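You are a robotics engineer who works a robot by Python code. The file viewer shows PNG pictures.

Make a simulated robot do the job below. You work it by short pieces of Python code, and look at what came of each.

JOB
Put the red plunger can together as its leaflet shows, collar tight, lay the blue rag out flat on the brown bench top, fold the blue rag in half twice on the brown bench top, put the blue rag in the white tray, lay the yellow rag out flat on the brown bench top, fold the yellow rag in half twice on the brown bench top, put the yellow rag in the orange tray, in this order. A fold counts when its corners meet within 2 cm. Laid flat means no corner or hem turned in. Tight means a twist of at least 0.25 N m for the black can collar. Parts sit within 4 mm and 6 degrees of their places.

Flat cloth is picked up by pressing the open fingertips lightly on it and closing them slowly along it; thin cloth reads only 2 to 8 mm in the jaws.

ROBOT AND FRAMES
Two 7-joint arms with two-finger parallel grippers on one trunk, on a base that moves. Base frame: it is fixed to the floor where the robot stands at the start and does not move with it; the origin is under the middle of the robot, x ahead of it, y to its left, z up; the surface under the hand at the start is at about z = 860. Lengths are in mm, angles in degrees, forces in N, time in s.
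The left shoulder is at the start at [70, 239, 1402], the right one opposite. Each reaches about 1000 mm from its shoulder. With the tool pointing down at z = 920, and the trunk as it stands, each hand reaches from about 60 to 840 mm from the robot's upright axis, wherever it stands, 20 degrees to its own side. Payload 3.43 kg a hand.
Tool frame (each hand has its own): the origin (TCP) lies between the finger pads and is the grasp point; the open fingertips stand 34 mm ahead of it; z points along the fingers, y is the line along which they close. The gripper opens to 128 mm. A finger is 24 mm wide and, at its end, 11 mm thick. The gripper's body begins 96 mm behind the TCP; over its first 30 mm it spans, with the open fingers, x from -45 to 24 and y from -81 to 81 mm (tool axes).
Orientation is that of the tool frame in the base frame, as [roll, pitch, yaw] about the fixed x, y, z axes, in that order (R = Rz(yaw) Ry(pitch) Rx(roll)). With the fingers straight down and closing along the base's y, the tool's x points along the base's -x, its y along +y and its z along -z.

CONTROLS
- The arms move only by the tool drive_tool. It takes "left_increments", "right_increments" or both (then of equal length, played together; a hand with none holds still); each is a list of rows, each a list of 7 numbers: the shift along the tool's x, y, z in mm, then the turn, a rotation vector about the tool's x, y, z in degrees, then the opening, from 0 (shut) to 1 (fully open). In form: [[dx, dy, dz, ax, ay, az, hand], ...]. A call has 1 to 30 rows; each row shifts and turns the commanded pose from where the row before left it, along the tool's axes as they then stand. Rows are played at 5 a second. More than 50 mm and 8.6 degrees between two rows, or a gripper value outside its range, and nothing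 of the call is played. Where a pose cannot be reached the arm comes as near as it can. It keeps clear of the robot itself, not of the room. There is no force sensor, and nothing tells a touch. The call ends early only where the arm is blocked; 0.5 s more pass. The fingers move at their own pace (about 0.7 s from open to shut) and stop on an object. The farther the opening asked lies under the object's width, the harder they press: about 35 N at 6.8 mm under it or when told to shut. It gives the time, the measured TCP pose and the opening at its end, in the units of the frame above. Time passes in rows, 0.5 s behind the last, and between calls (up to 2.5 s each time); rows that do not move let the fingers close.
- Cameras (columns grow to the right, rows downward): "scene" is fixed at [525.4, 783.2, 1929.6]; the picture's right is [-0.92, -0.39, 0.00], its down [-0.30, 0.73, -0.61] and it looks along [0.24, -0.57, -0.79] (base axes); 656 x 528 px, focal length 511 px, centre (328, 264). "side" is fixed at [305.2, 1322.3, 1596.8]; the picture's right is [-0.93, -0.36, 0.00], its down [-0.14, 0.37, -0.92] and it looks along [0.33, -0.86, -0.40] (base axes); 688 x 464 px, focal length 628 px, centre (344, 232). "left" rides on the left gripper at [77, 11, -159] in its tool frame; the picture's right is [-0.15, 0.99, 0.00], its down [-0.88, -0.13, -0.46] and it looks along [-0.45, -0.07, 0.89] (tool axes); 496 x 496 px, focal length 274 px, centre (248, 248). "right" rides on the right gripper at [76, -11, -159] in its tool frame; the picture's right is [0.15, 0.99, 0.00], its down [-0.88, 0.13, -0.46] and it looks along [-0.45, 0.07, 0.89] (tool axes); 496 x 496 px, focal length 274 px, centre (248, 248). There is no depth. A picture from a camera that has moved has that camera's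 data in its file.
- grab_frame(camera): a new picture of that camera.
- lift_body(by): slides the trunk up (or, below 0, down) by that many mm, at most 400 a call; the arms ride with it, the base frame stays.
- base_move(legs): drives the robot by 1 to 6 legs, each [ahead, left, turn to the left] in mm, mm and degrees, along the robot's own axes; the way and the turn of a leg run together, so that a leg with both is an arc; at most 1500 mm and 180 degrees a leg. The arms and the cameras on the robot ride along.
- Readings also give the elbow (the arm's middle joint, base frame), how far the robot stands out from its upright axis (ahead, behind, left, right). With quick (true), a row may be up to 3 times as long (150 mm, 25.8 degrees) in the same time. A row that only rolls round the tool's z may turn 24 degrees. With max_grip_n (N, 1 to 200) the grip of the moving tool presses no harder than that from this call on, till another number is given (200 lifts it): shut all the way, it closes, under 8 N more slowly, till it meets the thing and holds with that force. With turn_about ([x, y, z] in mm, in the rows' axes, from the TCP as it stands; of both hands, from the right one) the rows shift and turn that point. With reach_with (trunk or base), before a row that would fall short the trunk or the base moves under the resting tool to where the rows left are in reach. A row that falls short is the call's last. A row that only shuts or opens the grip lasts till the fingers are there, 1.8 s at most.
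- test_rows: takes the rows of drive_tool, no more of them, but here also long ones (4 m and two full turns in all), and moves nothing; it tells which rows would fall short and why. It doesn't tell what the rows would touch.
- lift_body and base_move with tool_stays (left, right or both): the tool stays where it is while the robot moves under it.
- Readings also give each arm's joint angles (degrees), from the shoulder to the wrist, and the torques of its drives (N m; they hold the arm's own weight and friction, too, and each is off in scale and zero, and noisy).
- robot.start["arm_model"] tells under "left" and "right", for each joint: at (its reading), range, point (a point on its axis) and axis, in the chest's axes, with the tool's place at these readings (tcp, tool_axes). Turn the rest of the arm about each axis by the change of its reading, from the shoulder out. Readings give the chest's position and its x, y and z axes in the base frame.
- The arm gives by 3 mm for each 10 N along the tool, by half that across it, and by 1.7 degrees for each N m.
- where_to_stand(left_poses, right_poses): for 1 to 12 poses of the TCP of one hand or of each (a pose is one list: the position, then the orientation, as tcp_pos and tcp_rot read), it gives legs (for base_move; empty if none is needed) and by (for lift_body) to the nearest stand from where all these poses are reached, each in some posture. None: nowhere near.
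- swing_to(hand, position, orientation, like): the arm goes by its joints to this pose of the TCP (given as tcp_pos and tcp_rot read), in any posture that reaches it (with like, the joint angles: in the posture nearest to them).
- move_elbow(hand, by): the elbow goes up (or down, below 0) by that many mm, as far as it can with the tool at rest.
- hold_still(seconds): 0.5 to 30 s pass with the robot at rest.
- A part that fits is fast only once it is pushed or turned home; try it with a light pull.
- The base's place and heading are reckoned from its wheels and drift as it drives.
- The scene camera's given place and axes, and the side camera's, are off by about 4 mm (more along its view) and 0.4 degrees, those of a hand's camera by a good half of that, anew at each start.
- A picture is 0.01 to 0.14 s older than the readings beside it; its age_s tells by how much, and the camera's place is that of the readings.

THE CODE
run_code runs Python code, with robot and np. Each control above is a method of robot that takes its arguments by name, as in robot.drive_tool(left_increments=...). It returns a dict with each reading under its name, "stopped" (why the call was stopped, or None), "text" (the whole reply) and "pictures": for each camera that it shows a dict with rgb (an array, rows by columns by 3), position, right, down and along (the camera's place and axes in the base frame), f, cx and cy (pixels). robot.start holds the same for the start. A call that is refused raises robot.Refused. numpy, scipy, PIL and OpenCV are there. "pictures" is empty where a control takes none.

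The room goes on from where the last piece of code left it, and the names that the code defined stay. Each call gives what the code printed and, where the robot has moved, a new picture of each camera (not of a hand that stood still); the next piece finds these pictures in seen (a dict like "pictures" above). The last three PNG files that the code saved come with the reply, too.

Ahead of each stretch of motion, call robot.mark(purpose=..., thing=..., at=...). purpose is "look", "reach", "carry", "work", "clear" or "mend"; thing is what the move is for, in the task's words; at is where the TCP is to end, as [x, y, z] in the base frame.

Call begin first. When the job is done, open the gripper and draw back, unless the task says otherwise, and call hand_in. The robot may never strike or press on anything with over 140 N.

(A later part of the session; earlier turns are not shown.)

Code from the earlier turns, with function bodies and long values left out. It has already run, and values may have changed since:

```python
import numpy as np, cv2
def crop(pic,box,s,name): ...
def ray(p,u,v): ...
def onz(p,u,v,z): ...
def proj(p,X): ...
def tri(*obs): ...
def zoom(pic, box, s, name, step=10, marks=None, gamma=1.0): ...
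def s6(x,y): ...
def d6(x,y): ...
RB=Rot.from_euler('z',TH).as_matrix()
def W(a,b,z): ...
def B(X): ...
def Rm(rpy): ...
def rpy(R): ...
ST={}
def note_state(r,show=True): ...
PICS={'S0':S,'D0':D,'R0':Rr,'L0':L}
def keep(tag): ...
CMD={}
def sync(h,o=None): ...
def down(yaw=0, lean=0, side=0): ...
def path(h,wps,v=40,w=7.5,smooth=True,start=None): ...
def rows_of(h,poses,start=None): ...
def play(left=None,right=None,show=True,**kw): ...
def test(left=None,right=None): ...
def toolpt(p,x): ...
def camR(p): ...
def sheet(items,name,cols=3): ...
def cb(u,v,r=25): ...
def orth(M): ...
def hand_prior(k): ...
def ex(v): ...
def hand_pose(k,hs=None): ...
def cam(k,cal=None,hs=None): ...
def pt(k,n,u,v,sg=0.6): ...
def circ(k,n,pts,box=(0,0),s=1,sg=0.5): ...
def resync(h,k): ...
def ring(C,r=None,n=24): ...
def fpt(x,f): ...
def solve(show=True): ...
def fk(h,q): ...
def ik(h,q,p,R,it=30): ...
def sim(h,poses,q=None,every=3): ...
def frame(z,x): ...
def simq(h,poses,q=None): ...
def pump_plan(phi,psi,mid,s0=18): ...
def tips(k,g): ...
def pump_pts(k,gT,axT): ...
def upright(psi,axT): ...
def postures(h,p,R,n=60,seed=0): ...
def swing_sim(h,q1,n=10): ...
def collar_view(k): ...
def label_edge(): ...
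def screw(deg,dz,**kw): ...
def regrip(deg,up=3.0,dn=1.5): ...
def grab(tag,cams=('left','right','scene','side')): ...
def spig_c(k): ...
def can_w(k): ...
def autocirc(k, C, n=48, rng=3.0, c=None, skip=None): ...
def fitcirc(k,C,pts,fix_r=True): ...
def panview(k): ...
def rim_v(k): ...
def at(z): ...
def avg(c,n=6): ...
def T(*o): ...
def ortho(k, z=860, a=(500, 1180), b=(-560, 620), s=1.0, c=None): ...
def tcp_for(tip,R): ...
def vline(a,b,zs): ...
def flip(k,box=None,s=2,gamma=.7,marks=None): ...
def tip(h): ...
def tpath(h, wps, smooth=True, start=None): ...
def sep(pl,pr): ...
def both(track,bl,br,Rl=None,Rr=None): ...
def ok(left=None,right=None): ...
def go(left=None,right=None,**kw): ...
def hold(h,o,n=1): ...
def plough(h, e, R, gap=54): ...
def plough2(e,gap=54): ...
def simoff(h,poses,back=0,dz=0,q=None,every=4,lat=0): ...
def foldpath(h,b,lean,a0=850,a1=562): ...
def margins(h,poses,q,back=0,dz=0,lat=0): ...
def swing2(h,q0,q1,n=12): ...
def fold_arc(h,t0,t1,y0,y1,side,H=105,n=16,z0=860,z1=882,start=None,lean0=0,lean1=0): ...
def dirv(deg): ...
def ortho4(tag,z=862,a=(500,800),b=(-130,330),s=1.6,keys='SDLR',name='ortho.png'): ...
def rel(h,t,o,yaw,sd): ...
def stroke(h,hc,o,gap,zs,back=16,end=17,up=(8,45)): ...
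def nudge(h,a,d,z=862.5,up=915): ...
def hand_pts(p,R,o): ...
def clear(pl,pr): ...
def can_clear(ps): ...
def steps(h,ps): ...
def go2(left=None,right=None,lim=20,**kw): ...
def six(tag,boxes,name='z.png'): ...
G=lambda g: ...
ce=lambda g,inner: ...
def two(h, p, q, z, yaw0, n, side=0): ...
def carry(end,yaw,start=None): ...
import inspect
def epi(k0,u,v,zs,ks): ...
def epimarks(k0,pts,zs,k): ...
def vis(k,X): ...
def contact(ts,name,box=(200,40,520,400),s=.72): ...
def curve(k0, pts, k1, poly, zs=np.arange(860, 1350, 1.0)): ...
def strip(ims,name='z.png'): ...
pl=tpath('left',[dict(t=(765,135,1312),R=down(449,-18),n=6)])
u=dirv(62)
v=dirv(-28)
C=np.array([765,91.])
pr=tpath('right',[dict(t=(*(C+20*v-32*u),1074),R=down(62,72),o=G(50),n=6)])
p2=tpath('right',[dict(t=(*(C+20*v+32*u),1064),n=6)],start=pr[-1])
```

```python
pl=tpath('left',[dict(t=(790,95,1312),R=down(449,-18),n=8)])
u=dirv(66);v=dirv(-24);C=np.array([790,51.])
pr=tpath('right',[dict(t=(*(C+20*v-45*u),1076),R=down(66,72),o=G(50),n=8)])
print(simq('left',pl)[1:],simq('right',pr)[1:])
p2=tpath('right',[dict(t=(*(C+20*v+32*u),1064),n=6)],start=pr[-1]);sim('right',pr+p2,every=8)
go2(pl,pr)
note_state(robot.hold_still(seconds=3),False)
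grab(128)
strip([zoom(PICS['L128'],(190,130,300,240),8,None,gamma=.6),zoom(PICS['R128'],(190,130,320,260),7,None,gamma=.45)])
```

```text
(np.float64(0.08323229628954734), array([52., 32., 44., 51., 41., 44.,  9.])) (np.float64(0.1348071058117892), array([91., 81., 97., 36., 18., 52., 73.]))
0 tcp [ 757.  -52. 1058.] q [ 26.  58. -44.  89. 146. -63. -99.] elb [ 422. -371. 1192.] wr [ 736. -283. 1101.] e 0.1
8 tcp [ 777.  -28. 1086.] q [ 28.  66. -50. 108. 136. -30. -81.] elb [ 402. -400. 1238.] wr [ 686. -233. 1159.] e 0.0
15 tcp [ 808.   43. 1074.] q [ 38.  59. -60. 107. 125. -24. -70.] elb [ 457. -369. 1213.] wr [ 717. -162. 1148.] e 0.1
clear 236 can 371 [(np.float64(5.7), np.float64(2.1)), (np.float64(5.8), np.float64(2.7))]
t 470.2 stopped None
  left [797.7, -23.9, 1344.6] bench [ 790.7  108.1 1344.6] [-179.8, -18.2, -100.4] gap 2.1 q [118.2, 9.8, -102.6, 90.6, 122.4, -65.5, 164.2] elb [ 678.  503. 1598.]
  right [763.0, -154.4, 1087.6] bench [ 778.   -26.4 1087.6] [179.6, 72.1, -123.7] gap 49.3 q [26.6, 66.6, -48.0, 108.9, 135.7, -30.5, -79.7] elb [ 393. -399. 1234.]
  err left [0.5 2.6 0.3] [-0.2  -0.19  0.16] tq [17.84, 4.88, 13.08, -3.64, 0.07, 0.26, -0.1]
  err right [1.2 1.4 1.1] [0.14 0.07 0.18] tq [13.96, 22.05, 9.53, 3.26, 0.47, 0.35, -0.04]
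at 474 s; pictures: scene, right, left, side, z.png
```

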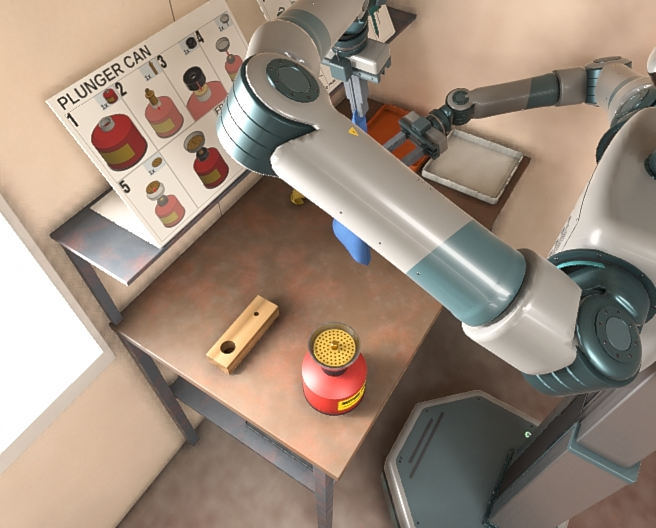

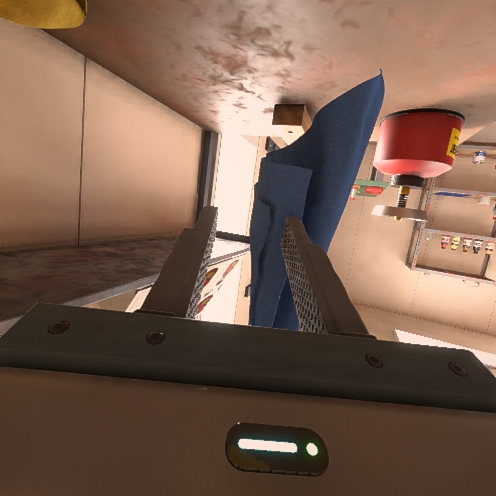

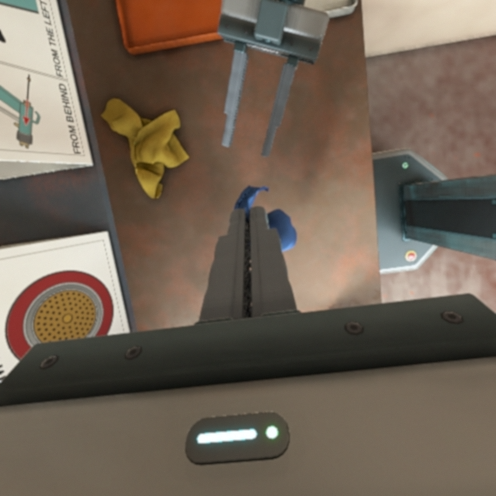

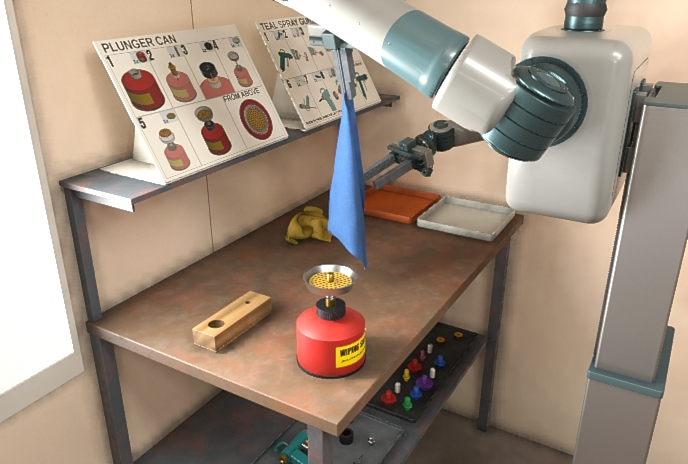

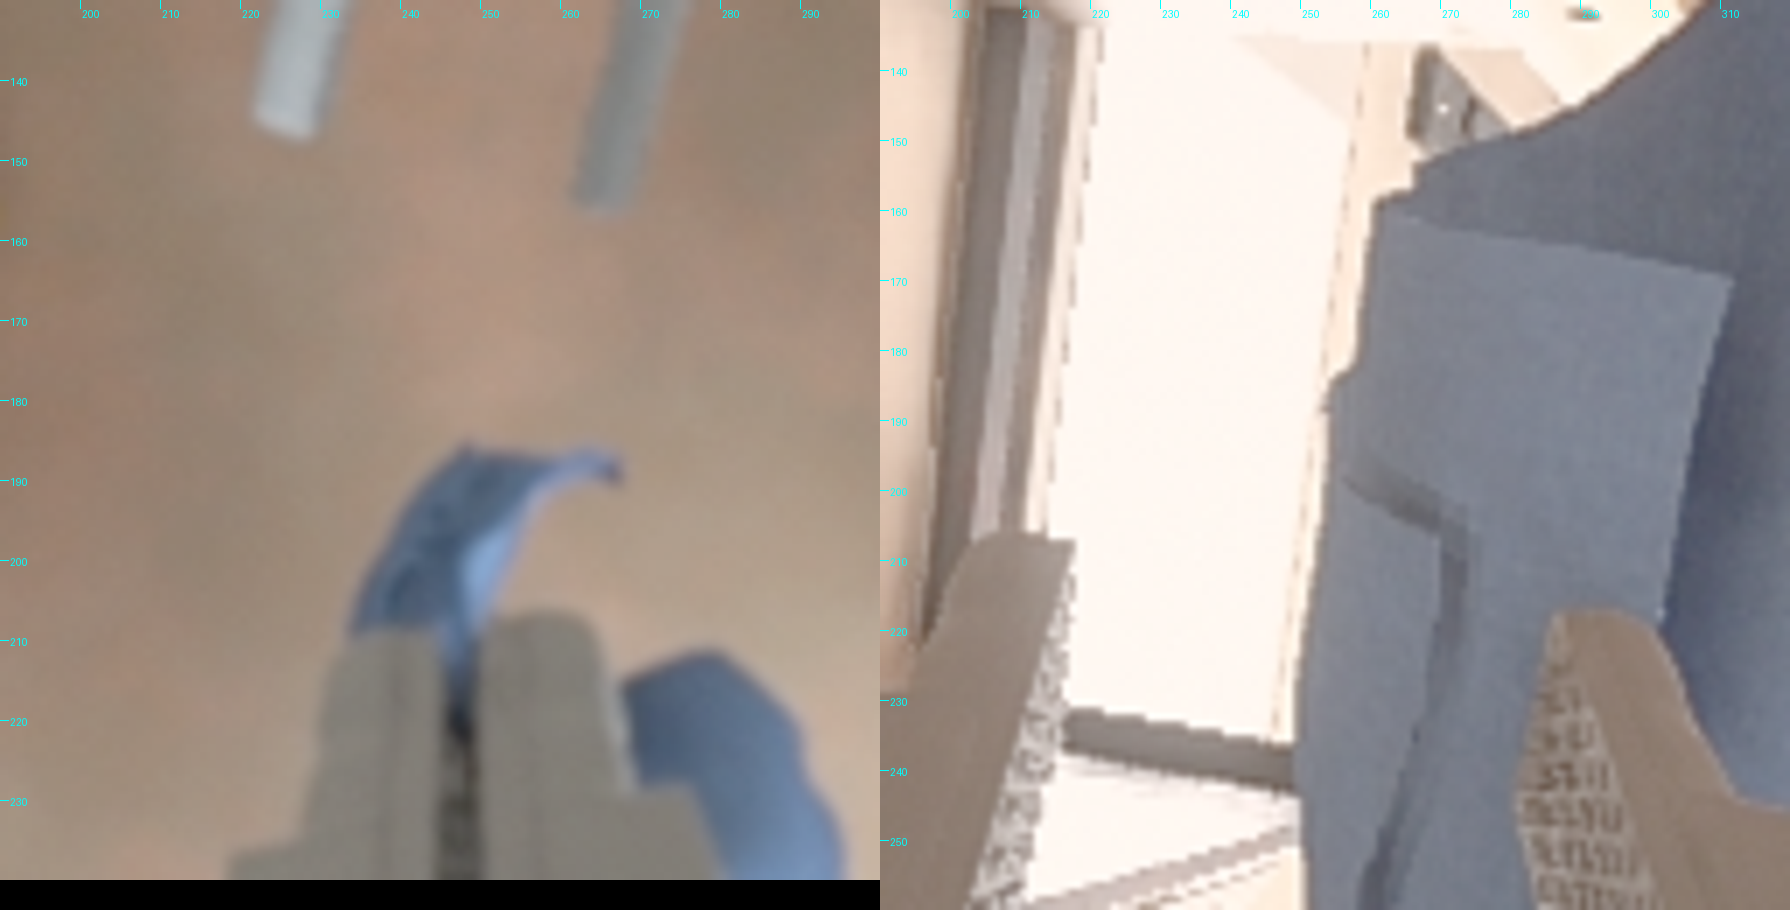

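```python
C3,e=T(('R128',270.3,206.5),('L128',248.5,185));print(C3,e,T(('R128',311.5,170),('L128',267.5,190.5)))
C=C3[:2]
p=tpath('right',[dict(t=(*(C+19.5*v-12*u),C3[2]+15),n=2),dict(t=(*(C+19.5*v+34*u),C3[2]+3),n=5)])
go2(None,p)
note_state(robot.hold_still(seconds=1),False)
grab(129)
strip([zoom(PICS['L129'],(190,130,300,240),8,None,gamma=.6),zoom(PICS['R129'],(190,150,320,300),6,None,gamma=.45)])
```

```text
[ 794.    51.6 1059.6] [1.5, 1.5] (array([ 764. ,   63.3, 1022.4]), [1.1, 1.1])
clear 195 can 328 [(np.float64(17.7), np.float64(0.0))]
t 476.3 stopped None
  left [795.3, -23.5, 1344.7] bench [ 788.3  108.1 1344.7] [-179.8, -18.2, -100.5] gap 2.1 q [118.2, 9.7, -102.6, 90.8, 122.3, -65.4, 164.3] elb [ 678.  504. 1598.]
  right [809.3, -88.3, 1074.5] bench [ 812.8   46.5 1074.5] [179.6, 72.1, -123.9] gap 49.3 q [36.5, 57.9, -58.3, 107.0, 123.8, -24.7, -68.4] elb [ 454. -362. 1210.]
  err right [0.3 1.3 1.4] [ 0.14  0.07 -0.02] tq [17.91, 16.41, 9.34, 4.58, 0.21, 0.81, 0.03]
at 478 s; pictures: scene, right, side, z.png
```

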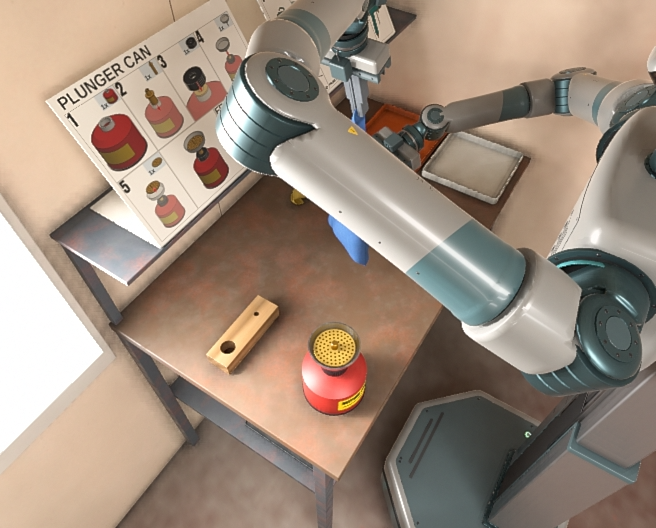

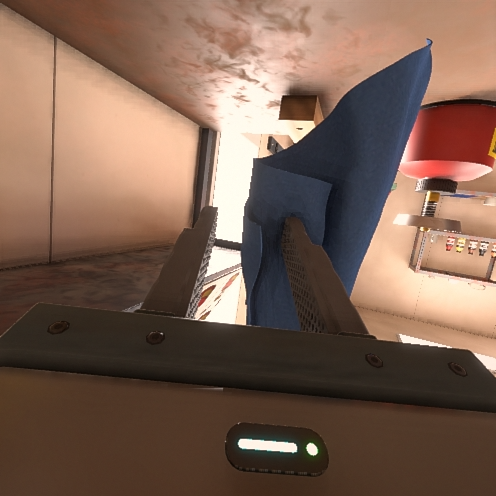

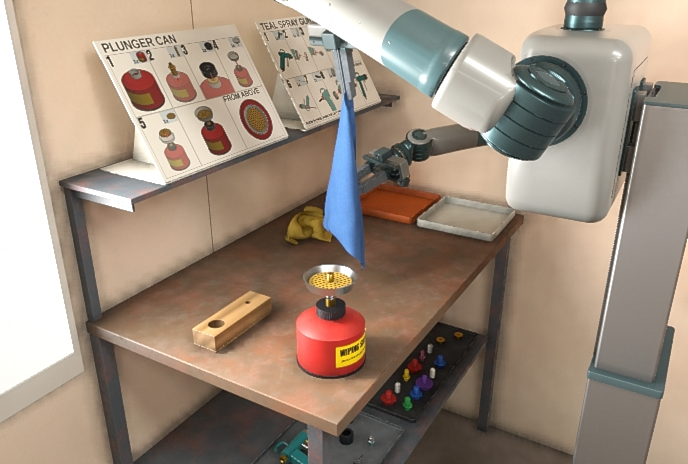

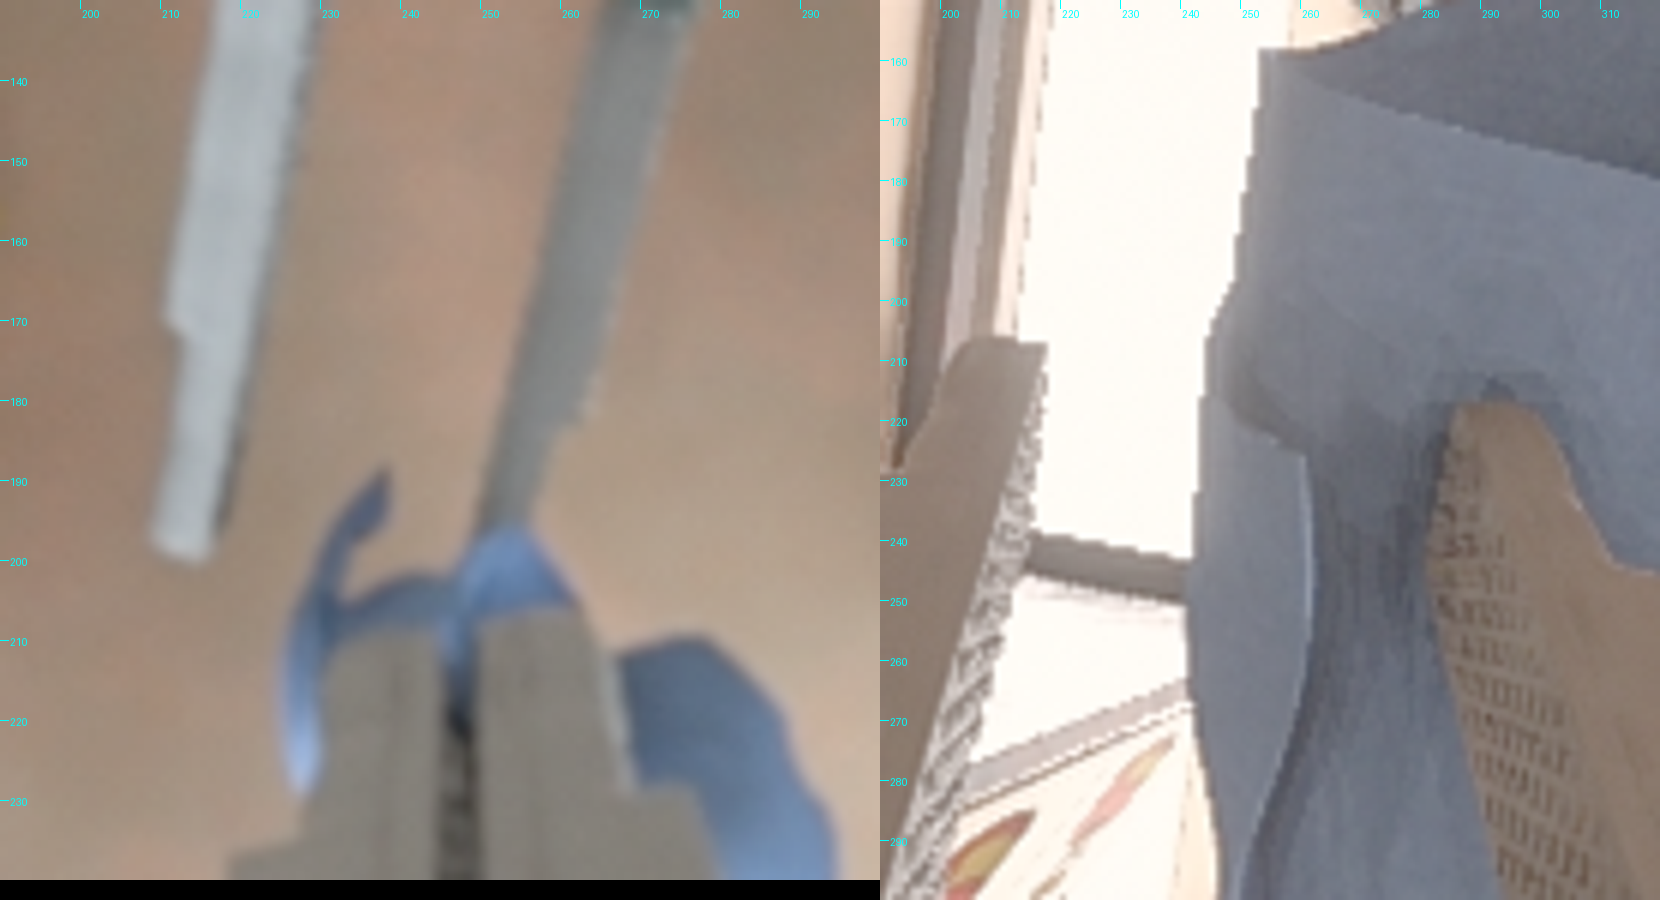

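```python
def intool(k,Xb):
    p,R=hand_pose(k);return ((W(*Xb)-p)@R-np.array([0,0,34])).round(1)
X,e=T(('R129',260.5,225.5),('L129',238,188));print(X,e,intool('R129',X))
for uv in[(262,245),(259,270),(252,290)]:
    o,d=ray(cam('R129'),*uv);print(uv,[intool('R129',B(o+d*t)) for t in(185,195,205,215)])
```

```text
[ 812.1   53.6 1060. ] [1.2, 1.2] [ 11.2   3.5 -22.8]
(262, 245) [array([ -1.5,   7.6, -25.4]), array([ -5.8,   8.9, -16.5]), array([-10.2,  10. ,  -7.6]), array([-14.5,  11.2,   1.4])]
(259, 270) [array([-16.3,   7.8, -33.5]), array([-21.4,   9. , -25. ]), array([-26.6,  10.2, -16.6]), array([-31.8,  11.3,  -8.1])]
(252, 290) [array([-28. ,   4.8, -40.8]), array([-33.8,   5.8, -32.7]), array([-39.5,   6.8, -24.7]), array([-45.3,   7.7, -16.5])]
at 478 s; pictures: none, as the robot has not moved
```

```python
t0=B(tip('right'))
p=tpath('right',[dict(t=(*(t0[:2]+2*u+2*v),t0[2]-2),o=G(20),n=2),dict(t=(*(t0[:2]+1*u+4*v),t0[2]-3),o=0,n=2)],smooth=False)
p+=tpath('right',[dict(t=(*(t0[:2]+1*u+4*v),t0[2]-3),n=2)],smooth=False,start=p[-1])
p+=tpath('right',[dict(t=(*(t0[:2]-45*u+14*v),t0[2]+12),R=down(72,68),n=3)],start=p[-1])
go2(None,p)
grab(130)
strip([zoom(PICS['L130'],(170,110,310,250),6.5,None,gamma=.6),zoom(PICS['R130'],(170,110,370,320),4.4,None,gamma=.45)])
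```

```text
clear 195 can 333 [(np.float64(16.7), np.float64(2.4))]
t 480.0 stopped None
  left [795.3, -23.5, 1344.7] bench [ 788.3  108.1 1344.7] [-179.8, -18.2, -100.5] gap 2.1 q [118.2, 9.7, -102.6, 90.8, 122.3, -65.4, 164.3] elb [ 678.  504. 1598.]
  right [798.8, -136.0, 1088.7] bench [ 810.3   -2.3 1088.7] [-179.8, 68.3, -117.2] gap 2.0 q [37.8, 60.8, -54.1, 102.5, 127.9, -39.0, -72.6] elb [ 449. -374. 1228.]
  err right [-0.1 -0.2  1.4] [ 0.26 -0.16  0.11] tq [18.72, 18.7, 9.66, 3.52, 0.52, 0.49, -0.13]
at 482 s; pictures: scene, right, side, z.png
```

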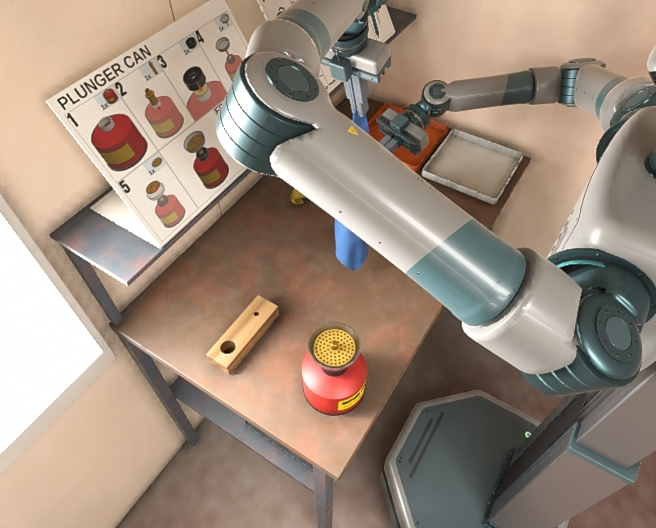

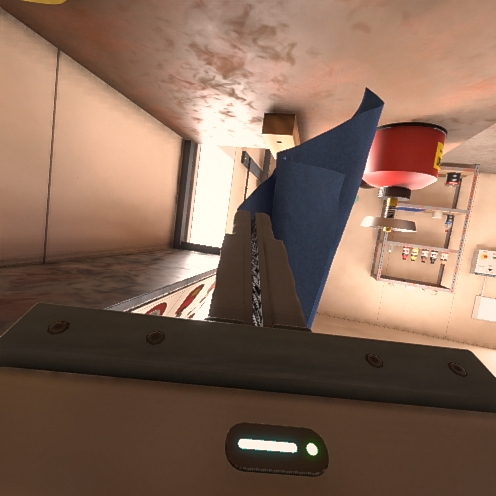

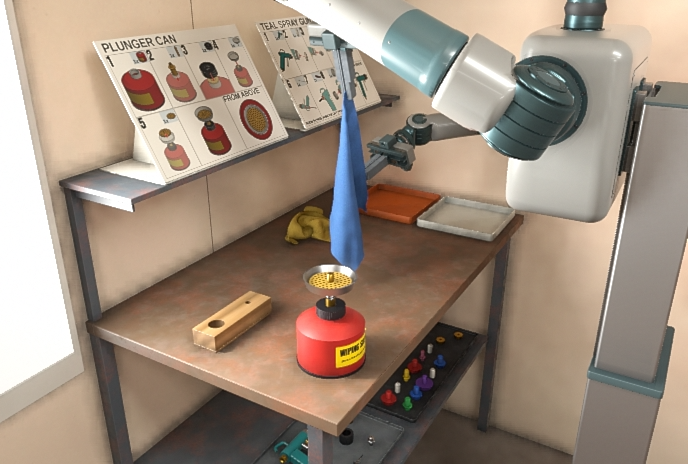

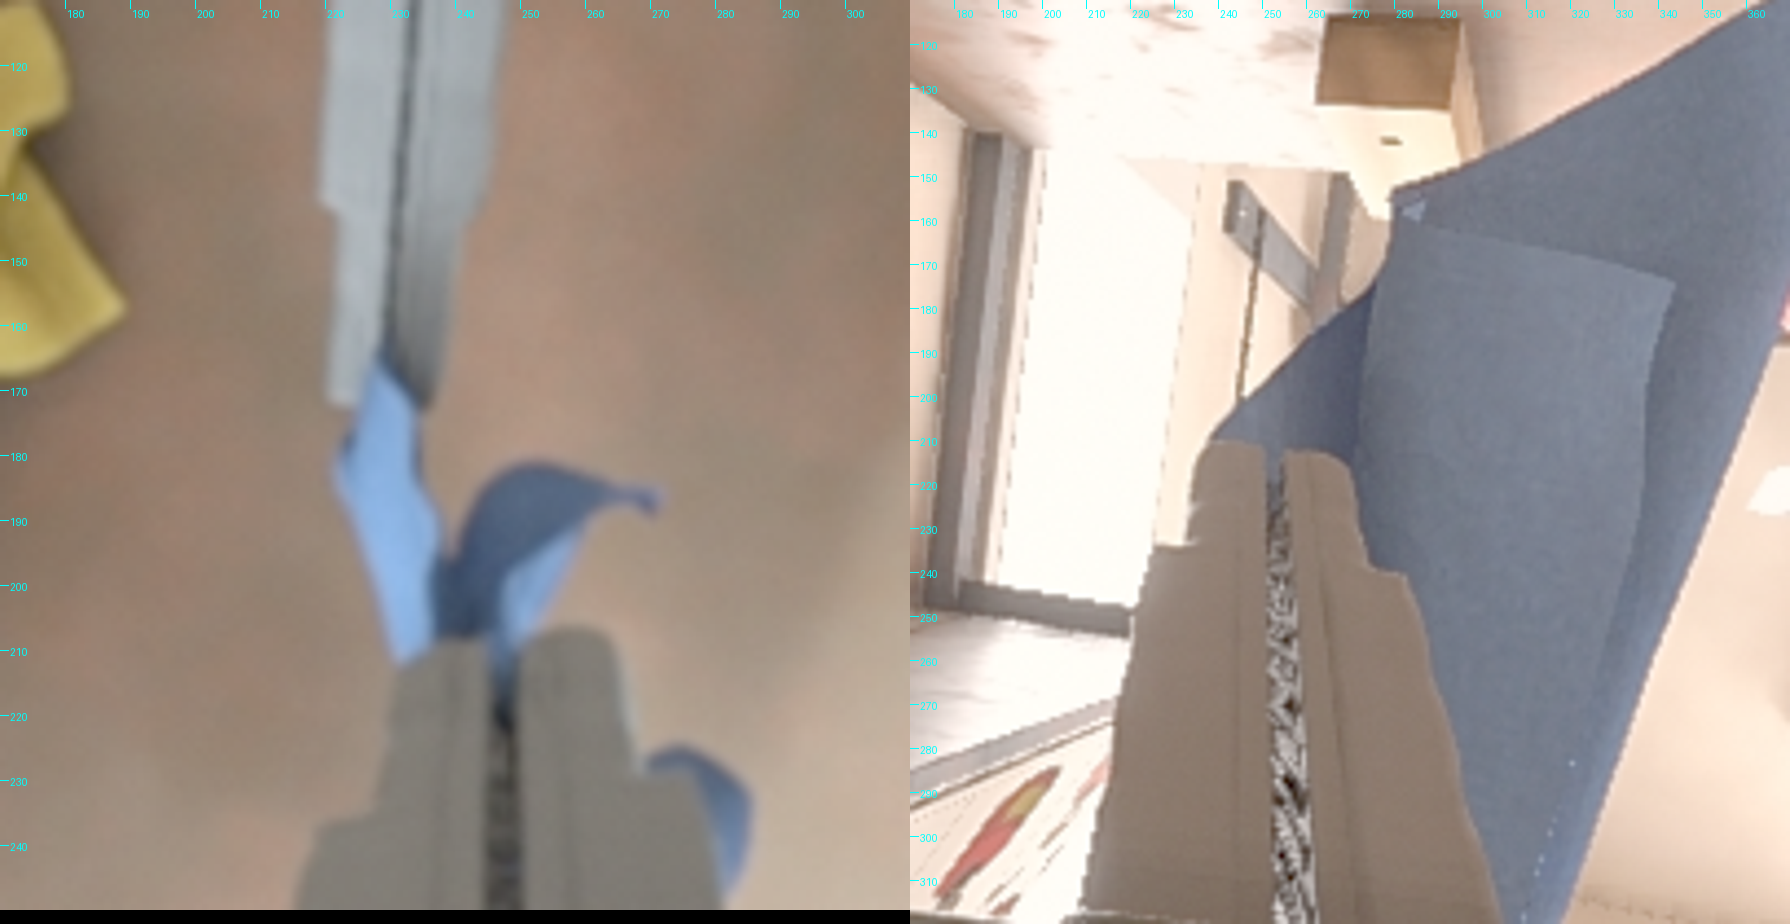

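```python
pl=tpath('left',[dict(t=(800,160,1265),R=down(360,-8),n=11),dict(t=(835,230,1200),R=down(270),n=11)])
pr=tpath('right',[dict(t=(825,-35,1130),R=down(85,36),n=11),dict(t=(835,-46,1200),R=down(90),n=11)])
print(simq('left',pl)[1:],simq('right',pr)[1:],[round(np.linalg.norm(a[0]+34*a[1][:,2]-b[0]-34*b[1][:,2])) for a,b in zip(pl,pr)])
go2(pl,pr)
note_state(robot.hold_still(seconds=1),False)
grab(131)
sheet([('L131',(130,60,370,330),3),('R131',(130,60,370,330),3),('D131',(270,110,400,290),4.4)],'z.png',cols=3)
```

```text
(np.float64(0.2248788653718048), array([54., 30., 47., 53., 43., 20., 12.])) (np.float64(0.1408172507779985), array([ 81.,  68.,  70.,  41.,  38.,  13., 102.])) [246, 241, 237, 233, 231, 229, 229, 229, 231, 233, 236, 238, 238, 238, 240, 242, 245, 249, 254, 259, 266, 272, 276]
clear 150 can 266 [(np.float64(9.3), np.float64(8.2)), (np.float64(8.5), np.float64(3.3))]
t 487.7 stopped None
  left [859.3, 91.5, 1233.2] bench [ 832.4  232.1 1233.2] [179.9, -0.1, 80.8] gap 1.7 q [98.7, 16.4, -91.5, 92.1, 98.0, -90.5, -13.7] elb [ 715.  552. 1466.]
  right [817.3, -184.0, 1235.0] bench [ 836.5  -46.6 1235. ] [179.9, -0.1, -99.2] gap 2.0 q [88.8, 45.2, -77.0, 101.1, 91.4, -102.1, -34.7] elb [ 616. -297. 1403.]
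  err left [-2.6  2.1 -0.8] [ 0.1 -0.1  0.3] tq [19.29, 2.03, 13.73, -0.72, 0.03, -0.2, -0.23]
  err right [ 1.5 -0.6  1. ] [-0.1  0.1  0.3] tq [26.55, 0.33, 9.94, -0.4, -0.17, 0.04, -0.09]
at 489 s; pictures: scene, right, left, side
```

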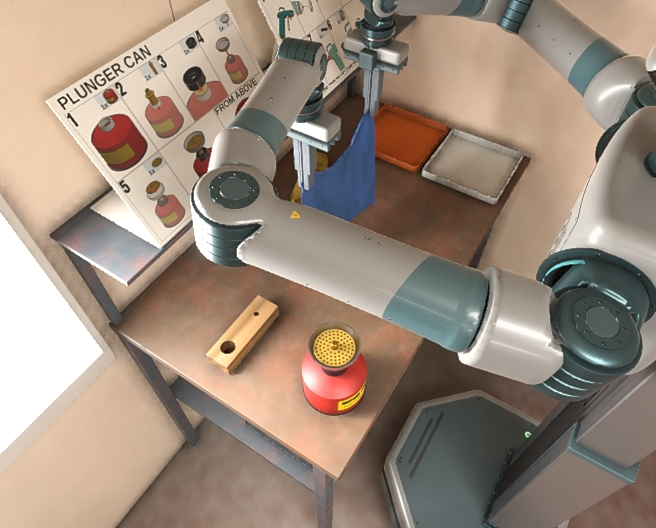

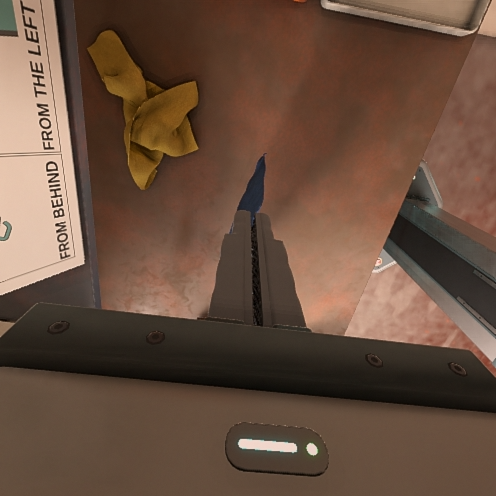

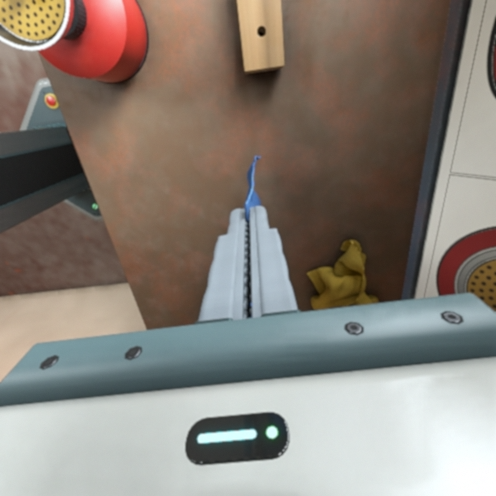

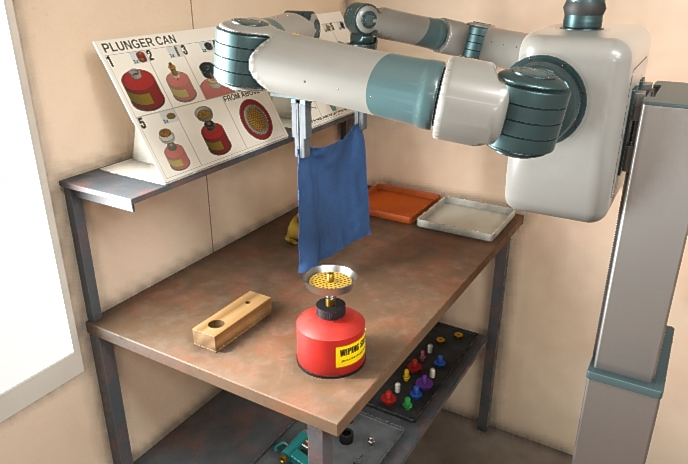

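```python
strip([zoom(PICS['D131'],(285,110,385,285),6,None,gamma=.7),zoom(PICS['S131'],(285,100,390,230),7.5,None,gamma=.7)])
print(T(('D131',370,233),('S131',375,203),('R131',265,153)),T(('D131',298,272),('L131',261,156)))
```

```text
(array([811.5, -61.8, 906.4]), [1.5, 1.4, 0.9]) (array([854.3, 234.3, 906.8]), [0.1, 0.1])
at 489 s; pictures: z.png
```

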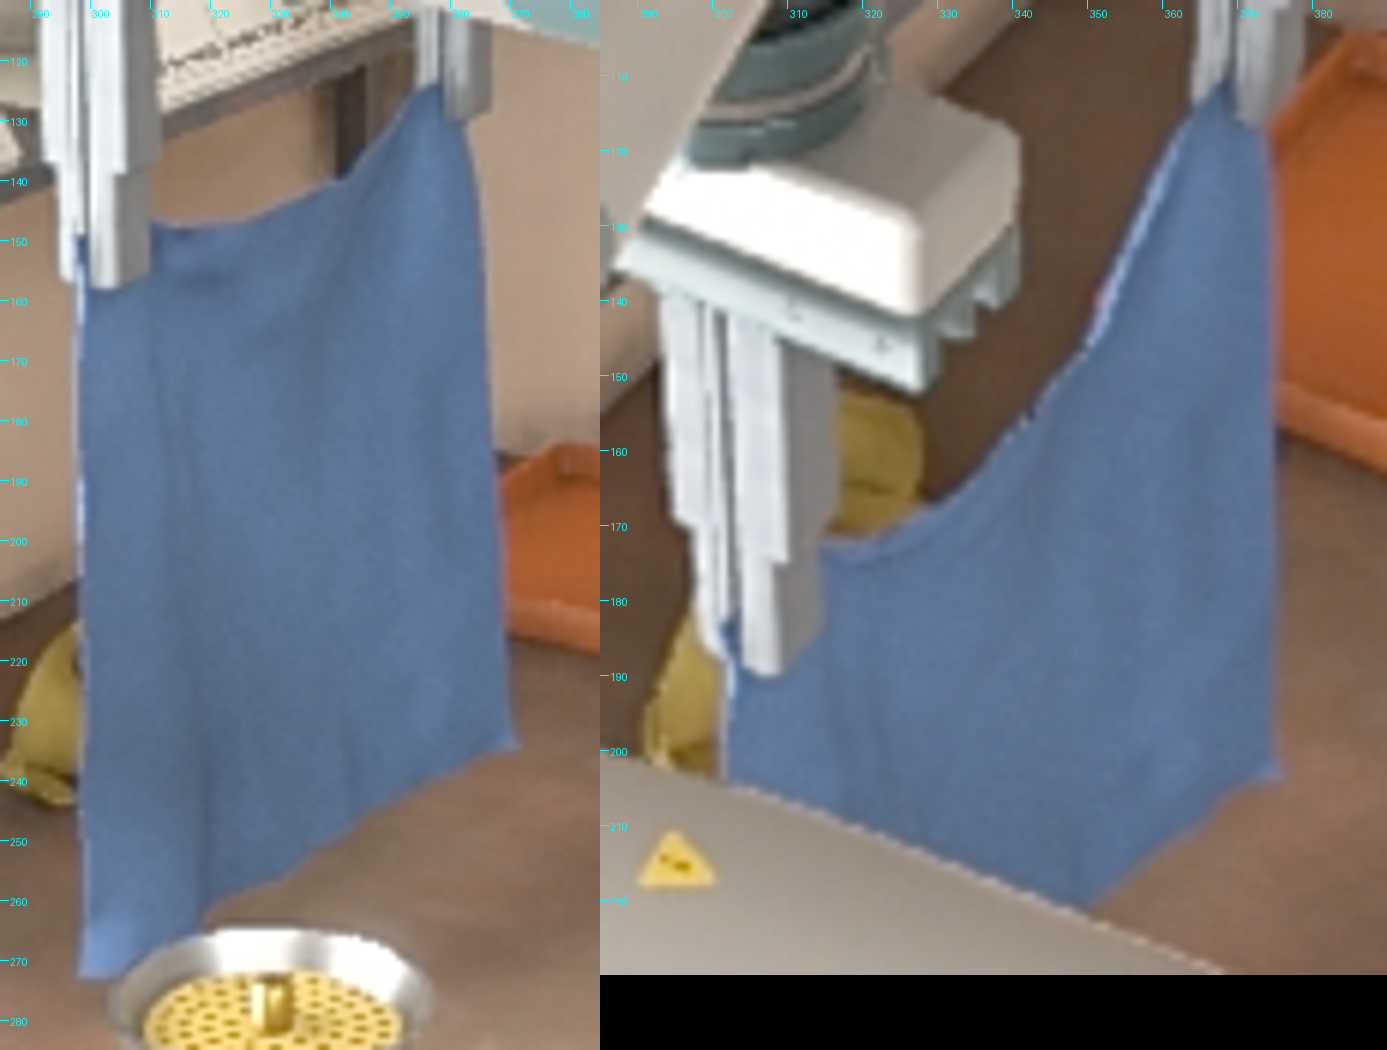

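```python
def both(wps,bl,br,smooth=True,start=(None,None)):
    # mirrored two-hand path: waypoints (a,z,theta,n[,opening]); theta>0 points the fingers away from the robot
    L=[];R=[]
    for w in wps:
        a,z,th,n=w[:4];e=dict(o=w[4]) if len(w)>4 and w[4] is not None else {}
        al,ar=a if isinstance(a,tuple) else (a,a)
        L.append(dict(t=(al,bl,z),R=down(270,0,-th),n=n,**e));R.append(dict(t=(ar,br,z),R=down(90,0,th),n=n,**e))
    return tpath('left',L,smooth=smooth,start=start[0]),tpath('right',R,smooth=smooth,start=start[1])
pl,pr=both([(884,1172,0,3),(868,1148,0,2),(820,1134,3,2),(740,1055,16,4),(660,972,32,4),(590,900,46,4),(562,874,50,2)],233,-49)
print(simq('left',pl)[1:],simq('right',pr)[1:]);sim('left',pl,every=4);sim('right',pr,every=4)
```

```text
(np.float64(42.215302646737136), array([72.,  8.,  1., 11., 66.,  1., 99.])) (np.float64(30.560131344154286), array([ 82.,  65.,  40.,   1.,  74.,  13., 131.]))
0 tcp [ 843.  230. 1229.] q [ 98.  16. -92.  90.  98. -90. -16.] elb [ 719.  545. 1459.] wr [ 843.  231. 1465.] e 0.0
4 tcp [ 872.  233. 1188.] q [ 95.  15. -94.  84.  95. -88. -21.] elb [ 724.  537. 1434.] wr [ 872.  233. 1424.] e 0.3
8 tcp [ 785.  233. 1138.] q [ 93.  19. -98. 108.  82. -82.   1.] elb [ 718.  566. 1418.] wr [ 753.  233. 1372.] e 0.0
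12 tcp [ 697.  233. 1055.] q [  86.   15. -109.  128.   54.  -87.   29.] elb [ 722.  540. 1361.] wr [ 609.  233. 1274.] e 0.0
16 tcp [613. 233. 972.] q [  73.    3. -127.  133.   27. -106.   50.] elb [ 706.  456. 1257.] wr [ 470.  233. 1160.] e 0.0
19 tcp [558. 233. 917.] q [  68.  -13. -146.  127.   24. -114.   72.] elb [ 672.  344. 1219.] wr [ 386.  231. 1079.] e 5.5
20 tcp [543. 233. 903.] q [  64.  -14. -146.  125.   23. -114.   73.] elb [ 657.  335. 1196.] wr [ 366.  220. 1068.] e 30.6
21 tcp [536. 233. 896.] q [  62.  -15. -146.  124.   22. -114.   73.] elb [ 649.  332. 1185.] wr [ 356.  215. 1062.] e 42.2
0 tcp [ 843.  -46. 1229.] q [  88.   44.  -77.   99.   90. -102.  -35.] elb [ 626. -296. 1397.] wr [ 843.  -46. 1465.] e 0.2
4 tcp [ 872.  -49. 1188.] q [ 85.  42. -78.  94.  86. -99. -40.] elb [ 634. -285. 1376.] wr [ 872.  -49. 1424.] e 0.3
8 tcp [ 785.  -49. 1138.] q [ 78.  52. -79. 118.  77. -92. -26.] elb [ 579. -338. 1346.] wr [ 753.  -49. 1372.] e 0.0
12 tcp [ 697.  -49. 1055.] q [ 64.  60. -85. 140.  46. -84. -10.] elb [ 515. -373. 1297.] wr [ 609.  -49. 1274.] e 0.1
14 tcp [ 653.  -49. 1012.] q [ 53.  62. -91. 143.  22. -84.  -2.] elb [ 481. -380. 1261.] wr [ 546.  -53. 1207.] e 21.7
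15 tcp [632. -49. 991.] q [ 47.  62. -95. 143.  10. -84.   1.] elb [ 464. -381. 1243.] wr [ 515.  -54. 1173.] e 30.6
16 tcp [613. -49. 972.] q [ 42.  62. -98. 143.  -2. -84.   4.] elb [ 447. -380. 1226.] wr [ 481.  -54. 1145.] e 28.1
17 tcp [594. -49. 953.] q [  37.   61. -101.  143.  -14.  -84.    6.] elb [ 431. -378. 1209.] wr [ 445.  -52. 1122.] e 15.4
20 tcp [543. -49. 903.] q [  24.   59. -106.  137.  -39.  -85.   14.] elb [ 391. -367. 1169.] wr [ 365.  -49. 1058.] e 0.0
21 tcp [536. -49. 896.] q [  23.   58. -107.  136.  -41.  -85.   15.] elb [ 386. -365. 1164.] wr [ 355.  -49. 1048.] e 0.0
at 489 s; pictures: none, as the robot has not moved
```

```python
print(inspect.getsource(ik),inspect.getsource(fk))
print(ok(pl,pr))
print({k:ST[k] for k in ['trunk travel left (down, up)','robot x, y, heading','stands out','chest position']})
```

```text
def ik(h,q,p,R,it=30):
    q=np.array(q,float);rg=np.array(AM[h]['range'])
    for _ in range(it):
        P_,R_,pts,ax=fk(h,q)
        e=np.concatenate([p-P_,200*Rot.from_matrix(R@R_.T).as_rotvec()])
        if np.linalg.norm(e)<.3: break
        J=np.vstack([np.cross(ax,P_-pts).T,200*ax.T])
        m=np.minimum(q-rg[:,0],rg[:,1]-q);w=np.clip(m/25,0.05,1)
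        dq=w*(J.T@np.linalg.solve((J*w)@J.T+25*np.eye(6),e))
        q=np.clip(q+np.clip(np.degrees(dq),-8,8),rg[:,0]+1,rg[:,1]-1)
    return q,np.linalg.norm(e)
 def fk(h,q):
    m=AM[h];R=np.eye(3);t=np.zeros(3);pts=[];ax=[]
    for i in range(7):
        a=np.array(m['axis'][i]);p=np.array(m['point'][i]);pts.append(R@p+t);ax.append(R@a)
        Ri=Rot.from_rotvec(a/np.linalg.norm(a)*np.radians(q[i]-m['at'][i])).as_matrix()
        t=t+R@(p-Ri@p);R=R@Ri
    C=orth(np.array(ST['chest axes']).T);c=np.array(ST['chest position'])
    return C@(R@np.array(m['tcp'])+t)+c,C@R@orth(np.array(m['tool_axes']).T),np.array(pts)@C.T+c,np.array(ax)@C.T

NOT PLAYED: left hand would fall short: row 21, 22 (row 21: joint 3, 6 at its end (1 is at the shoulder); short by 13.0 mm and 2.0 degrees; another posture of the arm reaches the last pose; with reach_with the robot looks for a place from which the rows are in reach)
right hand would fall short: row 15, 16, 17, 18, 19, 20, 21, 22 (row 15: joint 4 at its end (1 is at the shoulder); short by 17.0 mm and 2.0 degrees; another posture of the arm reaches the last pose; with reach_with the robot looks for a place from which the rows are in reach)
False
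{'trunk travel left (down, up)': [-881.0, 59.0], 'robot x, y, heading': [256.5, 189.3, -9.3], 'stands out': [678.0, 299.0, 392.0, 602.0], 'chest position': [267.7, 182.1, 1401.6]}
at 489 s; pictures: scene, side
```

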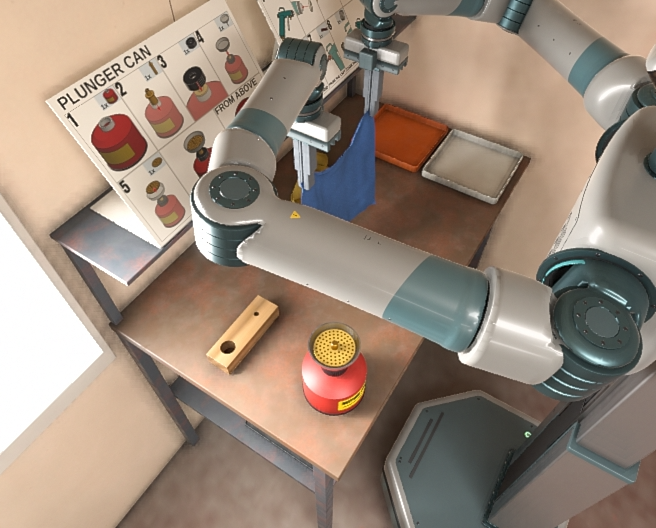

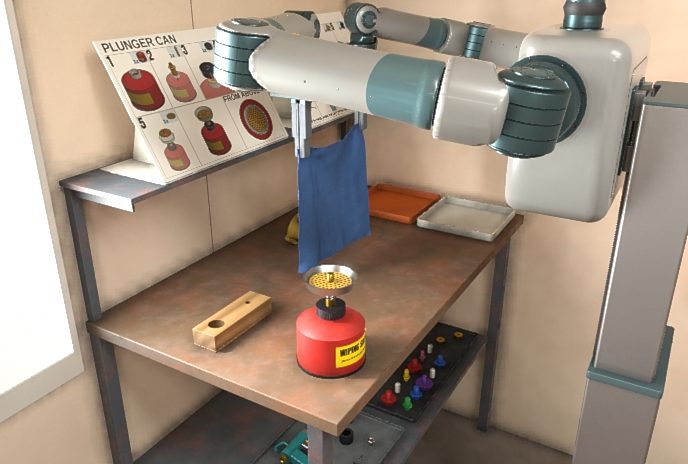

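```python
import contextlib
@contextlib.contextmanager
def stand(da=0,db=0,dz=0):
    c=ST['chest position'];ST['chest position']=list(np.array(c)+W(da,db,0)+np.array([0,0,dz]))
    try: yield
    finally: ST['chest position']=c
def swivel(h,q,dz):
    q=np.array(q,float);P,R,pts,ax=fk(h,q);z0=pts[3][2]
    for _ in range(400):
        P_,R_,pts,ax=fk(h,q)
        if (pts[3][2]-z0-dz)*np.sign(dz)>=0: break
        J=np.vstack([np.cross(ax,P_-pts).T,200*ax.T]);n=np.linalg.svd(J)[2][-1]
        if (fk(h,q+n*.5)[2][3][2]-pts[3][2])*dz<0:n=-n
        q,e=ik(h,q+n*1.,P,R)
    return q
def arm_can(h,Q):
    out=[]
    for q in Q:
        pts=fk(h,q)[2]@RB;P=np.linspace(pts[3],pts[5],12);r=np.hypot(P[:,0]-636,P[:,1]-444)
        out.append(np.hypot(np.maximum(r-53,0),np.maximum(P[:,2]-1047,0)).min()-58)
    return round(min(out))
def seq(thl=48,thg=58,the=-22):
    return both([(884,1172,0,3),(868,1148,0,2),(820,1134,3,2),(740,1055,12,4),(660,972,26,4),(590,900,thl-5,4),(562,874,thl,2),(585,868,thl,2),(525,868,thl,2),(500,866,thg,2),(520,910,45,3),(570,975,28,3),(650,1000,8,3),(730,950,-10,3),(772,880,the,3)],233,-49)
pl,pr=seq()
tl,tr=tuple(CMD['left']),tuple(CMD['right'])
for da,db,dz in[(0,0,59),(-50,0,0),(-50,0,50),(-80,0,0),(-50,-60,0),(-50,-60,50),(-80,-60,0),(0,-60,59)]:
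  with stand(da,db,dz):
    s=''
    for h,p,t in(('left',pl,tl),('right',pr,tr)):
        q0=ik(h,ST[h+'_joint angles'],t[0],t[1],100)[0]
        for sw in((0,-150,-250) if h=='left' else (0,)):
            q=swivel(h,q0,sw) if sw else q0
            Q,e,m=simq(h,p,q);eb=[B(fk(h,x)[2][3]) for x in Q]
            s+='\n   %s sw %d e %.0f m %s elb b %.0f..%.0f can %d'%(h,sw,e,m,min(x[1] for x in eb),max(x[1] for x in eb),arm_can(h,Q))
    print(da,db,dz,s)
```

```text
0 0 59 
   left sw 0 e 84 m [59.  1.  1. 10. 71.  1. 83.] elb b 289..563 can 43
   left sw -150 e 84 m [59.  1. 33. 10. 94.  1. 83.] elb b 289..564 can 48
   left sw -250 e 84 m [59.  1. 33. 10. 94.  1. 83.] elb b 289..564 can 48
   right sw 0 e 35 m [ 76.  56.  41.   1.  78.  17. 119.] elb b -382..-227 can 420
-50 0 0 
   left sw 0 e 93 m [69.  3.  1.  7. 47.  1. 93.] elb b 294..564 can 45
   left sw -150 e 149 m [61.  1. 35.  7. 92.  1. 74.] elb b 288..559 can 35
   left sw -250 e 149 m [61.  1. 35.  7. 92.  1. 74.] elb b 288..559 can 35
   right sw 0 e 68 m [ 81.  54.  42.   1.  76.  14. 116.] elb b -387..-210 can 420
-50 0 50 
   left sw 0 e 0 m [ 76.  21.  10.  13.  70.   1. 120.] elb b 420..560 can 48
   left sw -150 e 0 m [ 82.  20.  43.  13.  99.   1. 119.] elb b 413..570 can 60
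   left sw -250 e 0 m [ 82.  20.  43.  13.  99.   1. 119.] elb b 413..570 can 60
   right sw 0 e 9 m [ 80.  51.  45.   1.  79.  17. 112.] elb b -378..-188 can 420
-80 0 0 
   left sw 0 e 60 m [ 70.   9.   1.  10.  47.   1. 100.] elb b 339..562 can 48
   left sw -150 e 126 m [65.  1. 40. 10. 96.  1. 77.] elb b 289..567 can 49
   left sw -250 e 126 m [65.  1. 40. 10. 96.  1. 77.] elb b 289..567 can 49
   right sw 0 e 37 m [ 81.  49.  45.   1.  77.  14. 110.] elb b -382..-181 can 420
-50 -60 0 
   left sw 0 e 163 m [59.  1. 11.  1. 67.  1. 62.] elb b 233..564 can 33
   left sw -150 e 163 m [59.  1. 39.  1. 89.  1. 62.] elb b 233..566 can 48
   left sw -250 e 163 m [59.  1. 39.  1. 89.  1. 62.] elb b 233..566 can 48
   right sw 0 e 64 m [ 81.  49.  32.   1.  75.  14. 121.] elb b -389..-235 can 420
-50 -60 50 
   left sw 0 e 0 m [ 76.  32.  12.   7.  70.   1. 124.] elb b 432..570 can 46
   left sw -150 e 0 m [ 75.  26.  51.   7.  96.   1. 115.] elb b 396..571 can 49
   left sw -250 e 0 m [ 75.  26.  51.   7.  96.   1. 115.] elb b 396..571 can 49
   right sw 0 e 8 m [ 85.  46.  35.   1.  79.  17. 117.] elb b -386..-214 can 420
-80 -60 0 
   left sw 0 e 3 m [ 73.  28.  14.   4.  68.   1. 119.] elb b 411..562 can 41
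   left sw -150 e 0 m [ 83.  28.  47.   4.  93.   1. 119.] elb b 411..571 can 58
   left sw -250 e 0 m [ 83.  28.  47.   4.  93.   1. 119.] elb b 411..571 can 58
   right sw 0 e 35 m [ 81.  45.  35.   1.  76.  14. 115.] elb b -388..-206 can 420
0 -60 59 
   left sw 0 e 1 m [ 76.  34.   9.   4.  71.   1. 127.] elb b 451..562 can 28
   left sw -150 e 7 m [ 77.  31.  40.   4.  92.   1. 125.] elb b 438..570 can 45
   left sw -250 e 7 m [ 77.  31.  40.   4.  92.   1. 125.] elb b 437..570 can 44
   right sw 0 e 33 m [ 83.  51.  31.   1.  78.  17. 124.] elb b -387..-252 can 420
at 489 s; pictures: none, as the robot has not moved
```

```python
import inspect
for da,db,dz in [(-50,0,50),(-65,0,55),(-80,0,55),(-100,0,55),(-65,-30,55),(-80,-30,55),(-80,-30,30),(-100,-30,30),(-100,-30,0),(-120,-30,0)]:
    with stand(da,db,dz):
        pl,pr=seq()
        out=[]
        for h,p in(('left',pl),('right',pr)):
            Q,e,m=simq(h,p);out.append((h,round(e,1),m.tolist()))
        print((da,db,dz),out)
```

```text
(-50, 0, 50) [('left', np.float64(0.3), [76.0, 21.0, 10.0, 13.0, 70.0, 1.0, 120.0]), ('right', np.float64(8.6), [80.0, 51.0, 45.0, 1.0, 79.0, 17.0, 112.0])]
(-65, 0, 55) [('left', np.float64(0.3), [77.0, 20.0, 10.0, 14.0, 70.0, 1.0, 118.0]), ('right', np.float64(0.3), [80.0, 48.0, 47.0, 2.0, 80.0, 17.0, 108.0])]
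(-80, 0, 55) [('left', np.float64(0.3), [77.0, 15.0, 11.0, 16.0, 70.0, 1.0, 112.0]), ('right', np.float64(0.3), [81.0, 45.0, 48.0, 4.0, 80.0, 18.0, 105.0])]
(-100, 0, 55) [('left', np.float64(73.1), [77.0, 13.0, 10.0, 14.0, 70.0, 1.0, 108.0]), ('right', np.float64(0.3), [83.0, 40.0, 49.0, 6.0, 80.0, 18.0, 99.0])]
(-65, -30, 55) [('left', np.float64(0.3), [77.0, 25.0, 11.0, 11.0, 70.0, 1.0, 119.0]), ('right', np.float64(0.3), [84.0, 46.0, 42.0, 2.0, 80.0, 17.0, 111.0])]
(-80, -30, 55) [('left', np.float64(0.3), [77.0, 22.0, 12.0, 13.0, 70.0, 1.0, 114.0]), ('right', np.float64(0.3), [85.0, 43.0, 43.0, 3.0, 80.0, 18.0, 107.0])]
(-80, -30, 30) [('left', np.float64(0.3), [75.0, 24.0, 13.0, 10.0, 69.0, 1.0, 118.0]), ('right', np.float64(7.0), [83.0, 45.0, 42.0, 1.0, 78.0, 16.0, 110.0])]
(-100, -30, 30) [('left', np.float64(0.3), [76.0, 19.0, 13.0, 12.0, 69.0, 1.0, 110.0]), ('right', np.float64(0.3), [83.0, 41.0, 44.0, 2.0, 79.0, 16.0, 105.0])]
(-100, -30, 0) [('left', np.float64(0.6), [73.0, 20.0, 15.0, 9.0, 68.0, 1.0, 113.0]), ('right', np.float64(17.7), [80.0, 44.0, 42.0, 1.0, 77.0, 14.0, 109.0])]
(-120, -30, 0) [('left', np.float64(0.8), [74.0, 12.0, 15.0, 8.0, 68.0, 1.0, 102.0]), ('right', np.float64(0.2), [80.0, 39.0, 44.0, 1.0, 78.0, 15.0, 103.0])]
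at 489 s; pictures: none, as the robot has not moved
```

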